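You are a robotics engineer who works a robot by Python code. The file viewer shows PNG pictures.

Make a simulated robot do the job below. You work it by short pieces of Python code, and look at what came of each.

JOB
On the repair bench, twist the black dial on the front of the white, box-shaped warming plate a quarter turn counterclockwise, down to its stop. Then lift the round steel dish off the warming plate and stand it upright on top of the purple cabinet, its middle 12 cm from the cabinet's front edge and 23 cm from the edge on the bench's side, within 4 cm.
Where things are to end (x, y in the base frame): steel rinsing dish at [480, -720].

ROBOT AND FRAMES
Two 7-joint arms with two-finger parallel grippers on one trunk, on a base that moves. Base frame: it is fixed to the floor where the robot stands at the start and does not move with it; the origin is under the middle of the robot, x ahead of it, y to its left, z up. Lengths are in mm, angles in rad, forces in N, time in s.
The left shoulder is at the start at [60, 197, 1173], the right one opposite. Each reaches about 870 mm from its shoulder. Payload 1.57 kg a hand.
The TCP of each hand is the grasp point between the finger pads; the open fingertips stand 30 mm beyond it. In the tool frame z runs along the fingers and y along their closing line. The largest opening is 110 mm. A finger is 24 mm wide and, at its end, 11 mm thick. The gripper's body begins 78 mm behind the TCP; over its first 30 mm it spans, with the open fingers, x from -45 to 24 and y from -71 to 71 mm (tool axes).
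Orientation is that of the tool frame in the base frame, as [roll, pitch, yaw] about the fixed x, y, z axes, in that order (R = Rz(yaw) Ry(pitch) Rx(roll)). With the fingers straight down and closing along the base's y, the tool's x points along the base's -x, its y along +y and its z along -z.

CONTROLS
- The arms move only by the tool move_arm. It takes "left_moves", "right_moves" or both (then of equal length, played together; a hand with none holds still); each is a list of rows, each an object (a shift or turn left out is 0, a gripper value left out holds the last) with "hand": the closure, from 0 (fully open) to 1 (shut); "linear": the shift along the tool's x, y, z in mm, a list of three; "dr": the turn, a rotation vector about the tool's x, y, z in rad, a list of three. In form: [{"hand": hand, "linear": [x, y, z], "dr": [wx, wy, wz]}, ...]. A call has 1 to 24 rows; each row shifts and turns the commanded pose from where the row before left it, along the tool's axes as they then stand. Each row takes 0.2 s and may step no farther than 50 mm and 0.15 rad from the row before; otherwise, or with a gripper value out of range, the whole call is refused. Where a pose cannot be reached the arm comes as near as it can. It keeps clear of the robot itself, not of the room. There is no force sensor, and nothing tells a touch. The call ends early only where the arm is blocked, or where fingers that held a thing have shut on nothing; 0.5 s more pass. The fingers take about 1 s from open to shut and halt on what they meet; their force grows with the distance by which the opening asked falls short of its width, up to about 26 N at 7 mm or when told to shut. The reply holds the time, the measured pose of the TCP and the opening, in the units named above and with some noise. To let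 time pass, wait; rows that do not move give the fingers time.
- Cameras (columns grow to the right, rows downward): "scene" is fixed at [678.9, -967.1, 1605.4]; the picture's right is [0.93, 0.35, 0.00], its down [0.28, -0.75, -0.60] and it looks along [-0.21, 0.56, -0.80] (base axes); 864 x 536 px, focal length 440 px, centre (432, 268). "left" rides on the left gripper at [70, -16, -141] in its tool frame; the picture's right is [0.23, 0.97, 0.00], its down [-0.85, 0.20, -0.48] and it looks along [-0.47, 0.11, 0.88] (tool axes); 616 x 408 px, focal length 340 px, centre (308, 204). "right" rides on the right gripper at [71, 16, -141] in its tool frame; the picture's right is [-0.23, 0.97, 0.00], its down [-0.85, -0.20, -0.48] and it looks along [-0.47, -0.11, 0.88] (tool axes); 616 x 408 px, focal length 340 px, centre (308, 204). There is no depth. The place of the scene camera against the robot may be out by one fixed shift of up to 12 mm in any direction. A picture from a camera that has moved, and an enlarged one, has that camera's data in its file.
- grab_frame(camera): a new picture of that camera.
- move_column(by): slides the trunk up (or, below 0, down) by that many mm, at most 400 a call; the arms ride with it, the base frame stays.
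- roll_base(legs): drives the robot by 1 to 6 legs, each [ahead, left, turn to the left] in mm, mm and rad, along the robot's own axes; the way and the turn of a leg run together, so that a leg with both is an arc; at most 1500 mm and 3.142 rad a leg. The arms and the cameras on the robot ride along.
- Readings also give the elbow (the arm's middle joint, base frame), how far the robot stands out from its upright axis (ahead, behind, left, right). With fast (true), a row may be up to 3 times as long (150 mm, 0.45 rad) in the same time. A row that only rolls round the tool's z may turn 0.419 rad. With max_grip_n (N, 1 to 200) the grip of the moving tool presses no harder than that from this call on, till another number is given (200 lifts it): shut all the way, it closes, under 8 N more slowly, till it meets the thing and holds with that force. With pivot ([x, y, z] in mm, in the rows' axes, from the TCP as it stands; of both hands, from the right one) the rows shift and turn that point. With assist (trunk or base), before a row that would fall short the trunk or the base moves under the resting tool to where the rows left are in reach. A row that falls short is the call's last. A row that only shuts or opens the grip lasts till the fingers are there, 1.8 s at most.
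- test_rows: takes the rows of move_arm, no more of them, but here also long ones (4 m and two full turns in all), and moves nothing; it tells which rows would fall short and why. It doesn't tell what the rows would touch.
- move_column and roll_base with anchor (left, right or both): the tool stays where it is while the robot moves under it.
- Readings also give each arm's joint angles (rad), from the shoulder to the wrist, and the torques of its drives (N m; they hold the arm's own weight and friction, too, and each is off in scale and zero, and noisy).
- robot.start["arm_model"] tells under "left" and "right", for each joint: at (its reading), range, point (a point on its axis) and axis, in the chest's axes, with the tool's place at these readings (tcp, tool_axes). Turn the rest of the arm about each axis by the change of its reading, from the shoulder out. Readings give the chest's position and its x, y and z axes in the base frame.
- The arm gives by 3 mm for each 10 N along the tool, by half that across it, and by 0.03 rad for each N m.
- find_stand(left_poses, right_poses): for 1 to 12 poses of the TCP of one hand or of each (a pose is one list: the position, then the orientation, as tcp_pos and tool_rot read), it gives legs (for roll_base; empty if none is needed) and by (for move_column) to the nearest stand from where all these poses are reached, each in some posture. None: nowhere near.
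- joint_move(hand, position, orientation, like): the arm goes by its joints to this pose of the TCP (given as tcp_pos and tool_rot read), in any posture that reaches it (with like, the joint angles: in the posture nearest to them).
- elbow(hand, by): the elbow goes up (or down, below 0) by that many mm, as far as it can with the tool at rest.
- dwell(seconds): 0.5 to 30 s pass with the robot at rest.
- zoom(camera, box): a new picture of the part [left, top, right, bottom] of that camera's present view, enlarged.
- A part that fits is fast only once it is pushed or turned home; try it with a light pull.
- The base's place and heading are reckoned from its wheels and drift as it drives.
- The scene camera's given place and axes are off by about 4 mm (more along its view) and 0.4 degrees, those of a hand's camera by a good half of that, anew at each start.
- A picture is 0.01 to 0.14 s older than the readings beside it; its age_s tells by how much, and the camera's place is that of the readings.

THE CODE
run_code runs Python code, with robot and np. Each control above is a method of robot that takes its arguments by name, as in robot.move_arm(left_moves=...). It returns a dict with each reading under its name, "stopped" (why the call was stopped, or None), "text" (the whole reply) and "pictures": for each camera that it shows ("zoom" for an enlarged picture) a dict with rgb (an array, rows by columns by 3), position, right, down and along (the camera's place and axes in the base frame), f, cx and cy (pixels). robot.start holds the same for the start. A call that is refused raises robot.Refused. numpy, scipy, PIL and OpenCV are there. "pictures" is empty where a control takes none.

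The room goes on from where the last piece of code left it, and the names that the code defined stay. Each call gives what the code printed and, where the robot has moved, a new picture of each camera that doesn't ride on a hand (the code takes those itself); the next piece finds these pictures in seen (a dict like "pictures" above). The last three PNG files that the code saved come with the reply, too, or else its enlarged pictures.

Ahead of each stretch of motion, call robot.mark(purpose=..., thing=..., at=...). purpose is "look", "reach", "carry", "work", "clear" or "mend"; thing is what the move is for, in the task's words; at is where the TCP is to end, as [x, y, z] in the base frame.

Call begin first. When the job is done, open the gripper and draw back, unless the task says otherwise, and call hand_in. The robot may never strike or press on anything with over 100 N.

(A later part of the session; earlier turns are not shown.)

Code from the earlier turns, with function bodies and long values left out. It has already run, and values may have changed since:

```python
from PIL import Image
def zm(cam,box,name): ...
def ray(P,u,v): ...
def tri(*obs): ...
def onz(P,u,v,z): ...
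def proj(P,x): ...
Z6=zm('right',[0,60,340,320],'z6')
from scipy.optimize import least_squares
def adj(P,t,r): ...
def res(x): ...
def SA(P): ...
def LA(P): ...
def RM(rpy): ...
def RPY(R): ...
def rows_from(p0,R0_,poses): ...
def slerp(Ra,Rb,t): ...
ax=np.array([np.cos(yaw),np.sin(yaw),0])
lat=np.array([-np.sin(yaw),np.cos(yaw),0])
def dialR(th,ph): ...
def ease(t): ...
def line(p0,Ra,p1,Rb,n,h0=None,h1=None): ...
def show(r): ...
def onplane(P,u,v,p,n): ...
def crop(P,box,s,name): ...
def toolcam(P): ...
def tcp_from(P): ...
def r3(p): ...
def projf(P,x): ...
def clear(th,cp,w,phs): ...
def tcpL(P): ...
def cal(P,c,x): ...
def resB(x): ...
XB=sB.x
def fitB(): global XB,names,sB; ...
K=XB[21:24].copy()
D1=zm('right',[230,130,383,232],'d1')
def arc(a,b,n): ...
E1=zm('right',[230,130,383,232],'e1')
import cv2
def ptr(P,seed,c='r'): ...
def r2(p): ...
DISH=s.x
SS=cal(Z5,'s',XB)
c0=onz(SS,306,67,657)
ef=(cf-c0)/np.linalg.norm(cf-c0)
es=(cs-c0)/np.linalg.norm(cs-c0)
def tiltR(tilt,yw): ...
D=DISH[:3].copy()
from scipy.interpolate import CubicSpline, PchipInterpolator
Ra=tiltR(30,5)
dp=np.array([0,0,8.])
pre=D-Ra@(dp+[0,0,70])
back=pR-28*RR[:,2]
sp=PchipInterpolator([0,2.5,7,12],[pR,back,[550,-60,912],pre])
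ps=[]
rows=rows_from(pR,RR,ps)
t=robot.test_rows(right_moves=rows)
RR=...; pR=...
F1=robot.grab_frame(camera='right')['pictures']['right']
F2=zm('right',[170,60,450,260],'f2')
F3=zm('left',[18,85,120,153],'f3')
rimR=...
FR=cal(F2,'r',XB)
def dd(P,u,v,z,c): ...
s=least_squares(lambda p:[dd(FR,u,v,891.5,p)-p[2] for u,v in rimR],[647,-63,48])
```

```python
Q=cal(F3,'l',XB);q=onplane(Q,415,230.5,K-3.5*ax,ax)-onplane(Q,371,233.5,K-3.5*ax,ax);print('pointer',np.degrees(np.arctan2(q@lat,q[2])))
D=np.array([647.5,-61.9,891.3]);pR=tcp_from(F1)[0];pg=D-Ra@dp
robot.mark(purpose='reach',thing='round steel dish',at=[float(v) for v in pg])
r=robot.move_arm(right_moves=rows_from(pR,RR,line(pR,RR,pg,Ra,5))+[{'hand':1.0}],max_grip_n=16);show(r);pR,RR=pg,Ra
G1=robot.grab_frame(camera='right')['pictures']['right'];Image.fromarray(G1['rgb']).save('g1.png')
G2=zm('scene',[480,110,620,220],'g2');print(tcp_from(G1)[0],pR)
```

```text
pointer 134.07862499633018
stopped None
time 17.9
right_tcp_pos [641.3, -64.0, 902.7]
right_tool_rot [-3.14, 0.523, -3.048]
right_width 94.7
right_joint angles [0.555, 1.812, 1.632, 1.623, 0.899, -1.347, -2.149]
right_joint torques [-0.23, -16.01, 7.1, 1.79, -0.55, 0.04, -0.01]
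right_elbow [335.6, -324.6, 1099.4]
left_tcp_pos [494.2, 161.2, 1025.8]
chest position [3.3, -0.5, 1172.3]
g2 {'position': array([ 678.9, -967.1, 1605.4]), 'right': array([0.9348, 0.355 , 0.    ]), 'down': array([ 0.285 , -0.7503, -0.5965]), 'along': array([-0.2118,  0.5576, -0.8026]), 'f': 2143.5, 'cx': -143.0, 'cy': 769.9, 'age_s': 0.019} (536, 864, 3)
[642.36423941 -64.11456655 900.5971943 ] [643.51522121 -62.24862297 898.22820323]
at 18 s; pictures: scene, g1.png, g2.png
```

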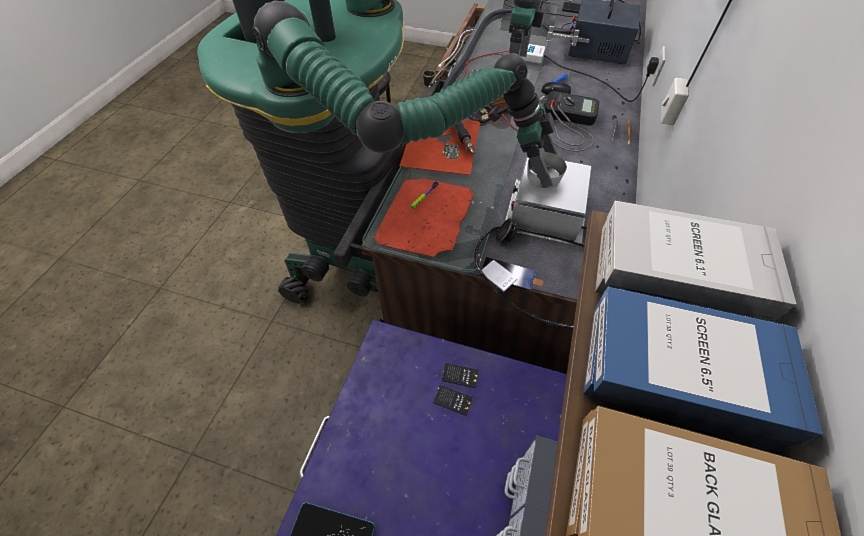

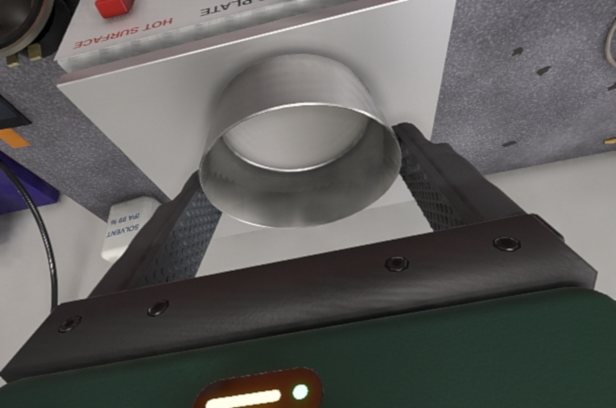

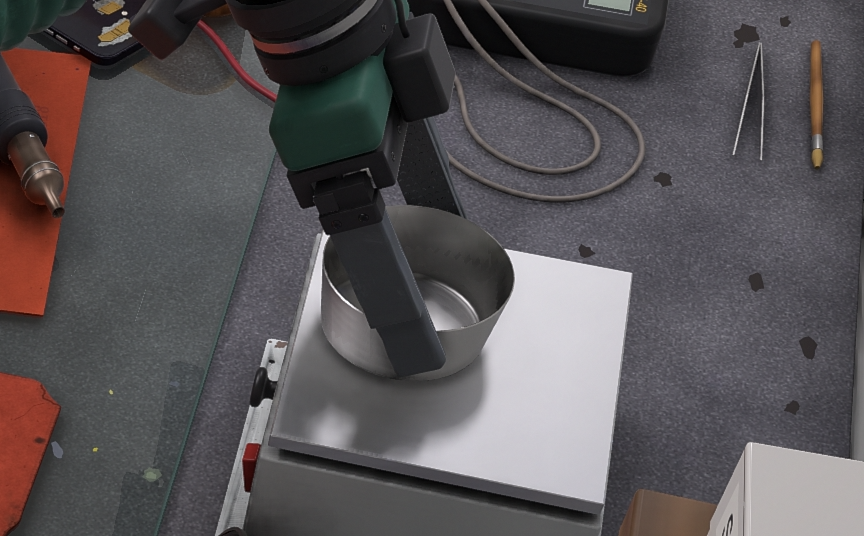

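```python
pR=tcp_from(G1)[0];dp=RR.T@(D-pR);dp[1]=0;print(dp)
Rb=tiltR(30,-45);G=np.array([483,-721,657+40.]);pp=G-Rb@dp;above=pp+[0,0,40]
sp=PchipInterpolator([-1,0,3.5,10,16,22,23],[pR,pR,pR+[-4,-10,45],[575,-290,945],[510,-560,875],above,above-[0,0,4]])
ps=[(sp(i),slerp(Ra,Rb,ease(np.clip((i-2)/19,0,1))),None) for i in range(1,23)]
rows=rows_from(pR,RR,ps);print([round(float(np.linalg.norm(x['linear']))) for x in rows])
t=robot.test_rows(right_moves=rows);print(t['text'])
if 'every row' in t['text'] and max(np.linalg.norm(x['linear']) for x in rows)<50:
    robot.mark(purpose='carry',thing='round steel dish',at=[float(v) for v in pp])
    r=robot.move_arm(right_moves=rows);show(r);pR,RR=ps[-1][:2]
    H1=robot.grab_frame(camera='right')['pictures']['right'];Image.fromarray(H1['rgb']).save('h1.png')
    H2=zm('scene',[310,320,530,520],'h2');print(tcp_from(H1)[0],pR)
```

```text
[ 0.05066939  0.         10.70622128]
[9, 19, 16, 8, 20, 31, 39, 44, 45, 42, 44, 50, 52, 52, 49, 42, 40, 44, 43, 38, 28, 14]
every row is in reach
at 18 s; pictures: scene
```

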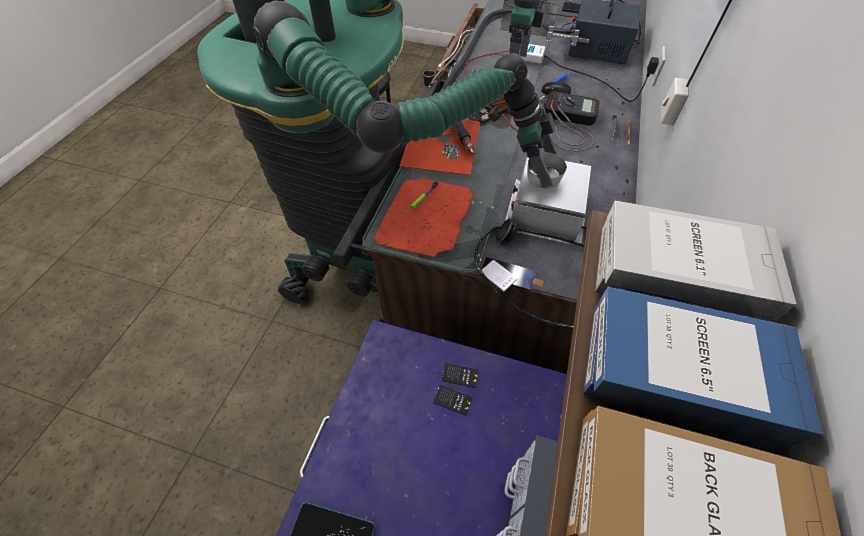

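```python
u=np.linspace(0,22,2000);P_=sp(u);sl=np.r_[0,np.cumsum(np.linalg.norm(np.diff(P_,axis=0),axis=1))]
v=np.array([.25,.5,.7,.85]+[1]*16+[.9,.7,.5,.25]);f=np.cumsum(v)/v.sum()
ps=[(sp(np.interp(a*sl[-1],sl,u)),slerp(Ra,Rb,np.clip((a-.04)/.96,0,1)),None) for a in f]
rows=rows_from(pR,RR,ps);print([round(float(np.linalg.norm(x['linear']))) for x in rows],[p[0].round() for p in ps[:4]])
t=robot.test_rows(right_moves=rows);print(t['text'])
if 'every row' in t['text']:
    robot.mark(purpose='carry',thing='round steel dish',at=[float(v) for v in pp])
    r=robot.move_arm(right_moves=rows);show(r);pR,RR=ps[-1][:2]
    H1=robot.grab_frame(camera='right')['pictures']['right'];Image.fromarray(H1['rgb']).save('h1.png')
    H2=zm('scene',[310,320,530,520],'h2');print(tcp_from(H1)[0],pR)
```

```text
[9, 19, 22, 32, 37, 37, 37, 37, 37, 37, 37, 37, 37, 37, 37, 37, 37, 37, 37, 37, 33, 26, 19, 9] [array([642., -65., 910.]), array([641., -68., 928.]), array([636., -81., 946.]), array([ 627., -111.,  946.])]
every row is in reach
stopped None
time 23.7
right_tcp_pos [478.4, -718.2, 748.5]
right_tool_rot [-3.14, 0.522, 2.359]
right_width 94.7
right_joint angles [1.429, 2.002, 1.597, 0.951, 0.972, -0.86, -2.695]
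right_joint torques [-0.15, -19.7, 6.11, 2.12, -0.26, 0.51, -0.08]
right_elbow [136.8, -472.5, 1044.2]
left_tcp_pos [492.6, 159.8, 1025.7]
chest position [2.1, -3.3, 1172.1]
h2 {'position': array([ 678.9, -967.1, 1605.4]), 'right': array([0.9348, 0.355 , 0.    ]), 'down': array([ 0.285 , -0.7503, -0.5965]), 'along': array([-0.2118,  0.5576, -0.8026]), 'f': 1178.9, 'cx': 464.2, 'cy': -139.4, 'age_s': 0.034} (536, 864, 3)
[ 480.18394024 -717.5802671   747.35316651] [ 479.2458077 -717.2458077  746.2971943]
at 24 s; pictures: scene, h1.png, h2.png
```

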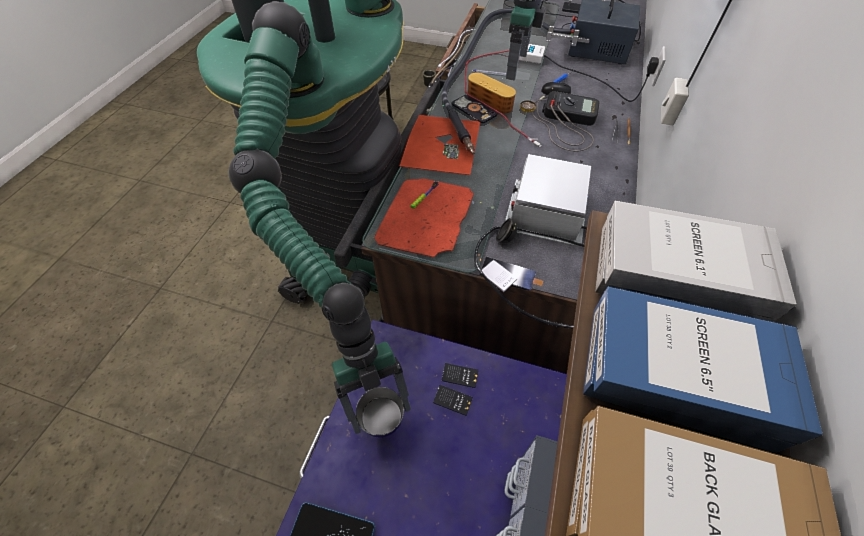

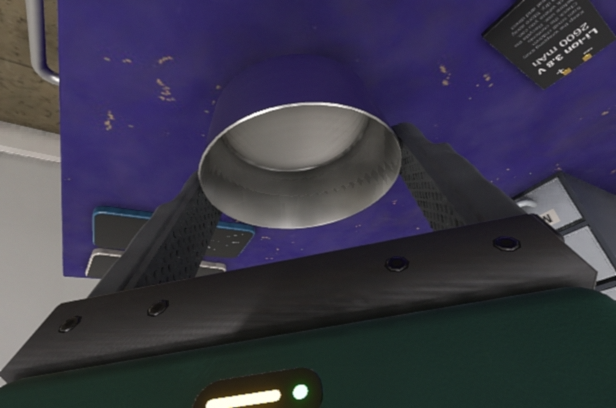

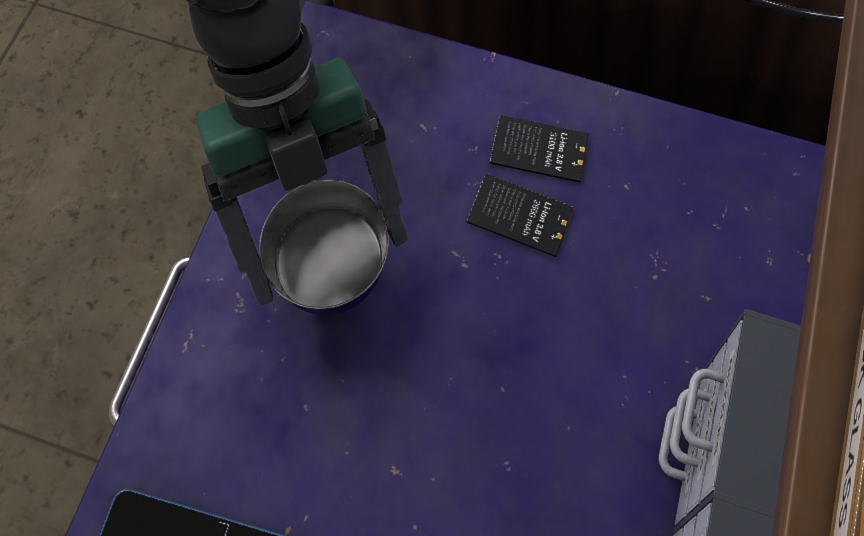

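```python
HR,HS=cal(H1,'r',XB),cal(H2,'s',XB)
for a,b in [((445,70),(461,250)),((446,82),(466,261)),((109,124),(186,346)),((565,71),(559,237)),((589,57),(564,223))]: print(tri((HR,*a),(HS,*b)))
print(tri((HR,166,92),(SS,254,314)),tri((HR,109,122),(cal(Z6,'r',XB),122,202)))
rimS=[(260,250),(275,203),(330,180),(372,199),(389,240),(372,285),(325,308),(278,293)]
rimH=[(199,172),(215,140),(255,113),(310,102),(365,112),(401,150),(385,192),(345,218),(290,228),(230,215)]
s=least_squares(lambda p:[dd(HS,u,v,p[2],p)-p[3] for u,v in rimS]+[dd(HR,u,v,p[2],p)-p[3] for u,v in rimH],[483,-721,737,47.5]);print(s.x.round(1),s.fun.round(1))
```

```text
(array([ 569.4, -666.8,  659.6]), [2.4, 2.4])
(array([ 576.8, -672.9,  660.3]), [1.5, 1.5])
(array([ 399.3, -808.6,  659.3]), [0.4, 0.4])
(array([ 641. , -627.3,  661.6]), [0.2, 0.2])
(array([ 641.5, -614.6,  662.9]), [0.6, 0.6])
(array([ 423.9, -766.8,  658.5]), [0.3, 0.3]) (array([ 398.3, -800.7,  663.8]), [0.9, 0.9])
[ 483.  -719.8  738.5   47.8] [-0.9  1.1 -0.1 -0.4  0.5  0.7 -0.3 -0.1  0.3 -0.2  0.2  0.2 -0.2 -0.5
 -0.7  0.5  0.2 -0.3]
at 24 s; pictures: none, as the robot has not moved
```

```python
pd=pR+[0,0,-41]
robot.mark(purpose='carry',thing='round steel dish',at=[float(v) for v in pd])
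ps=[(pR+[0,0,-d],RR,None) for d in (9,22,33,39,41)]
r=robot.move_arm(right_moves=rows_from(pR,RR,ps));show(r);pR=pd
I1=robot.grab_frame(camera='right')['pictures']['right'];Image.fromarray(I1['rgb']).save('i1.png')
I2=zm('scene',[310,320,530,520],'i2');print(tcp_from(I1)[0],pR)
Image.fromarray(np.hstack([cv2.resize(P['rgb'][30:240,180:420],None,fx=2,fy=2) for P in (H1,I1)])).save('cmp.png')
```

```text
stopped None
time 25.1
right_tcp_pos [480.5, -716.9, 708.2]
right_tool_rot [-3.141, 0.525, 2.36]
right_width 94.7
right_joint angles [1.349, 2.047, 1.588, 0.787, 1.005, -0.752, -2.754]
right_joint torques [0.12, -17.88, 4.01, 2.15, -0.21, -0.05, -0.03]
right_elbow [154.7, -460.3, 1027.8]
left_tcp_pos [492.3, 160.3, 1025.7]
chest position [2.4, -2.6, 1171.0]
i2 {'position': array([ 678.9, -967.1, 1605.4]), 'right': array([0.9348, 0.355 , 0.    ]), 'down': array([ 0.285 , -0.7503, -0.5965]), 'along': array([-0.2118,  0.5576, -0.8026]), 'f': 1178.9, 'cx': 464.2, 'cy': -139.4, 'age_s': 0.037} (536, 864, 3)
[ 480.83792414 -716.7853303   707.84333872] [ 479.2458077 -717.2458077  705.2971943]
at 25 s; pictures: scene, i1.png, i2.png, cmp.png
```

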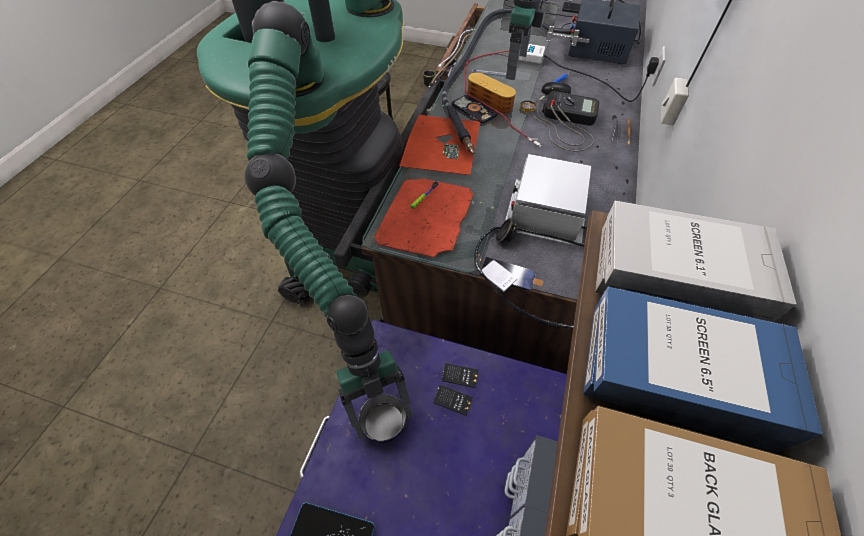

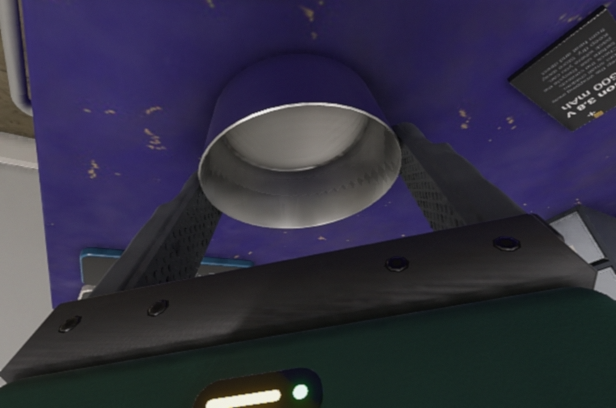

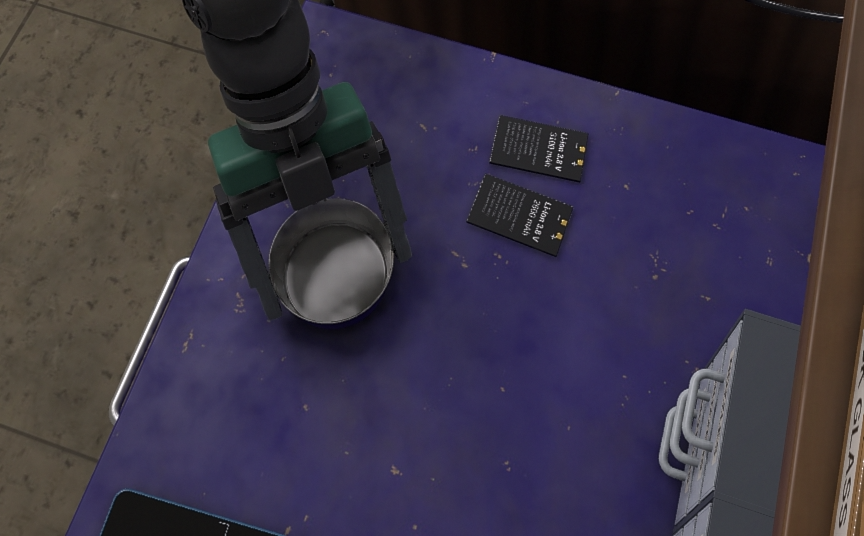

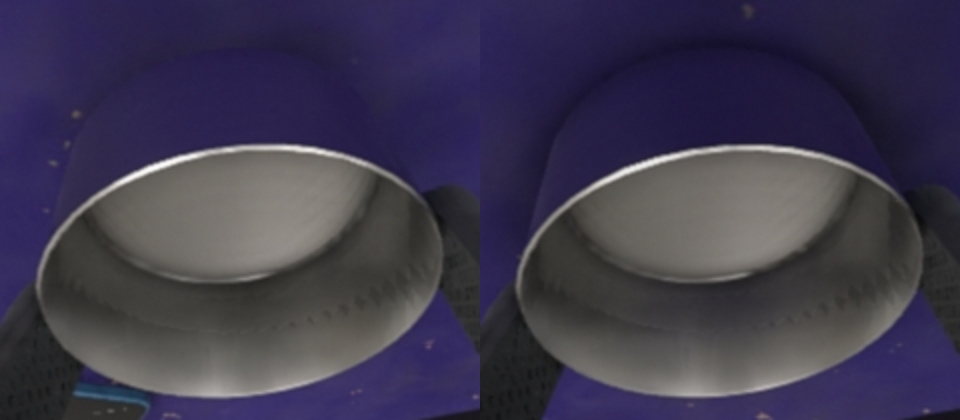

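```python
pe=pR-RR[:,2]*110+[0,0,45]
robot.mark(purpose='clear',thing='round steel dish',at=[float(v) for v in pe])
r=robot.move_arm(right_moves=[{'hand':0.0}]+rows_from(pR,RR,line(pR,RR,pe,RR,7)));show(r);pR=pe
J1=robot.grab_frame(camera='right')['pictures']['right'];Image.fromarray(J1['rgb']).save('j1.png')
J2=zm('scene',[310,320,530,520],'j2');J3=zm('left',[0,75,153,177],'j3')
```

```text
stopped None
time 27.6
right_tcp_pos [440.4, -678.6, 849.8]
right_tool_rot [-3.139, 0.523, 2.359]
right_width 109.4
right_joint angles [1.7, 1.908, 1.604, 1.497, 0.927, -1.143, -2.503]
right_joint torques [-0.76, -16.42, 7.86, 2.71, -0.44, 0.5, -0.08]
right_elbow [56.1, -493.0, 1073.0]
left_tcp_pos [492.5, 159.8, 1025.7]
chest position [0.8, -2.7, 1171.2]
j2 {'position': array([ 678.9, -967.1, 1605.4]), 'right': array([0.9348, 0.355 , 0.    ]), 'down': array([ 0.285 , -0.7503, -0.5965]), 'along': array([-0.2118,  0.5576, -0.8026]), 'f': 1178.9, 'cx': 464.2, 'cy': -139.4, 'age_s': 0.043} (536, 864, 3)
j3 {'position': array([ 424.7,  146.4, 1166.9]), 'right': array([-0.2264,  0.9741,  0.0047]), 'down': array([0.8562, 0.1967, 0.4776]), 'along': array([ 0.4643,  0.1122, -0.8785]), 'f': 1361.2, 'cx': 1232.0, 'cy': 516.0, 'age_s': 0.034} (408, 616, 3)
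at 28 s; pictures: scene, j1.png, j2.png, j3.png
```

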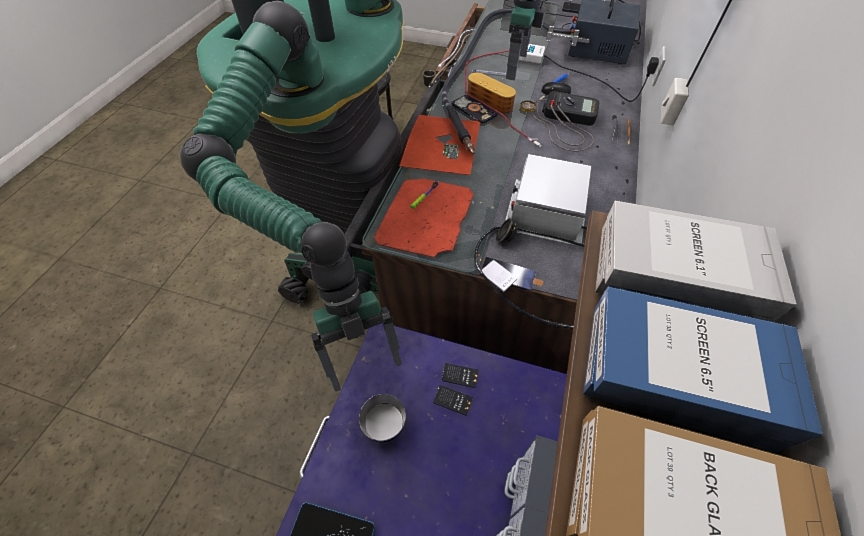

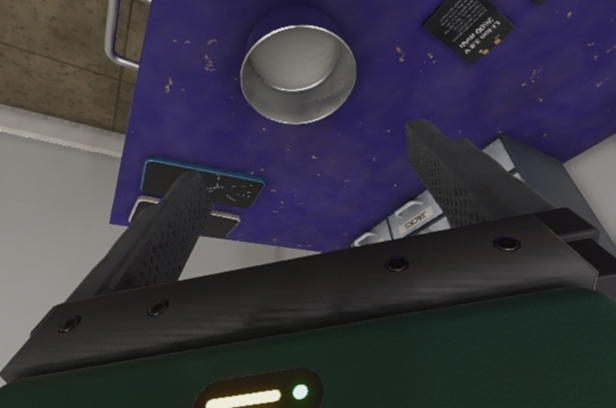

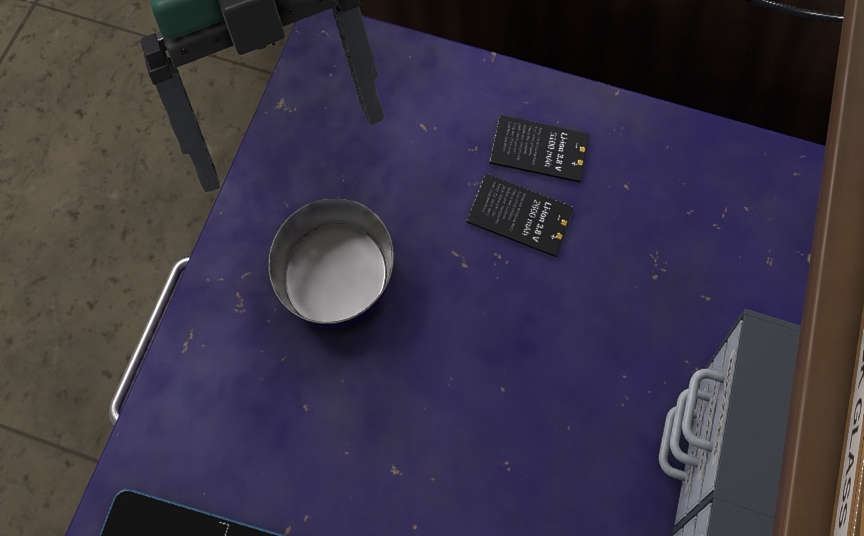

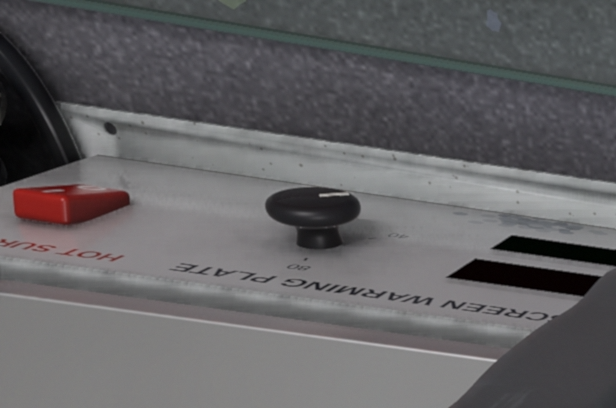

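```python
JS=cal(J2,'s',XB)
rj=[(269,262),(288,216),(333,198),(376,215),(394,256),(375,303),(328,324),(286,306)]
s=least_squares(lambda p:[dd(JS,u,v,699,p)-p[2] for u,v in rj],[483,-721,47.5]);c=np.r_[s.x[:2],657]
print(s.x.round(1),'from front',((c-c0)@es).round(1),'from bench side',((c-c0)@ef).round(1))
```

```text
[ 484.6 -718.4   48. ] from front 116.9 from bench side 224.9
at 28 s; pictures: none, as the robot has not moved
```

Request:
hand_in()

```text
Handed in.
```

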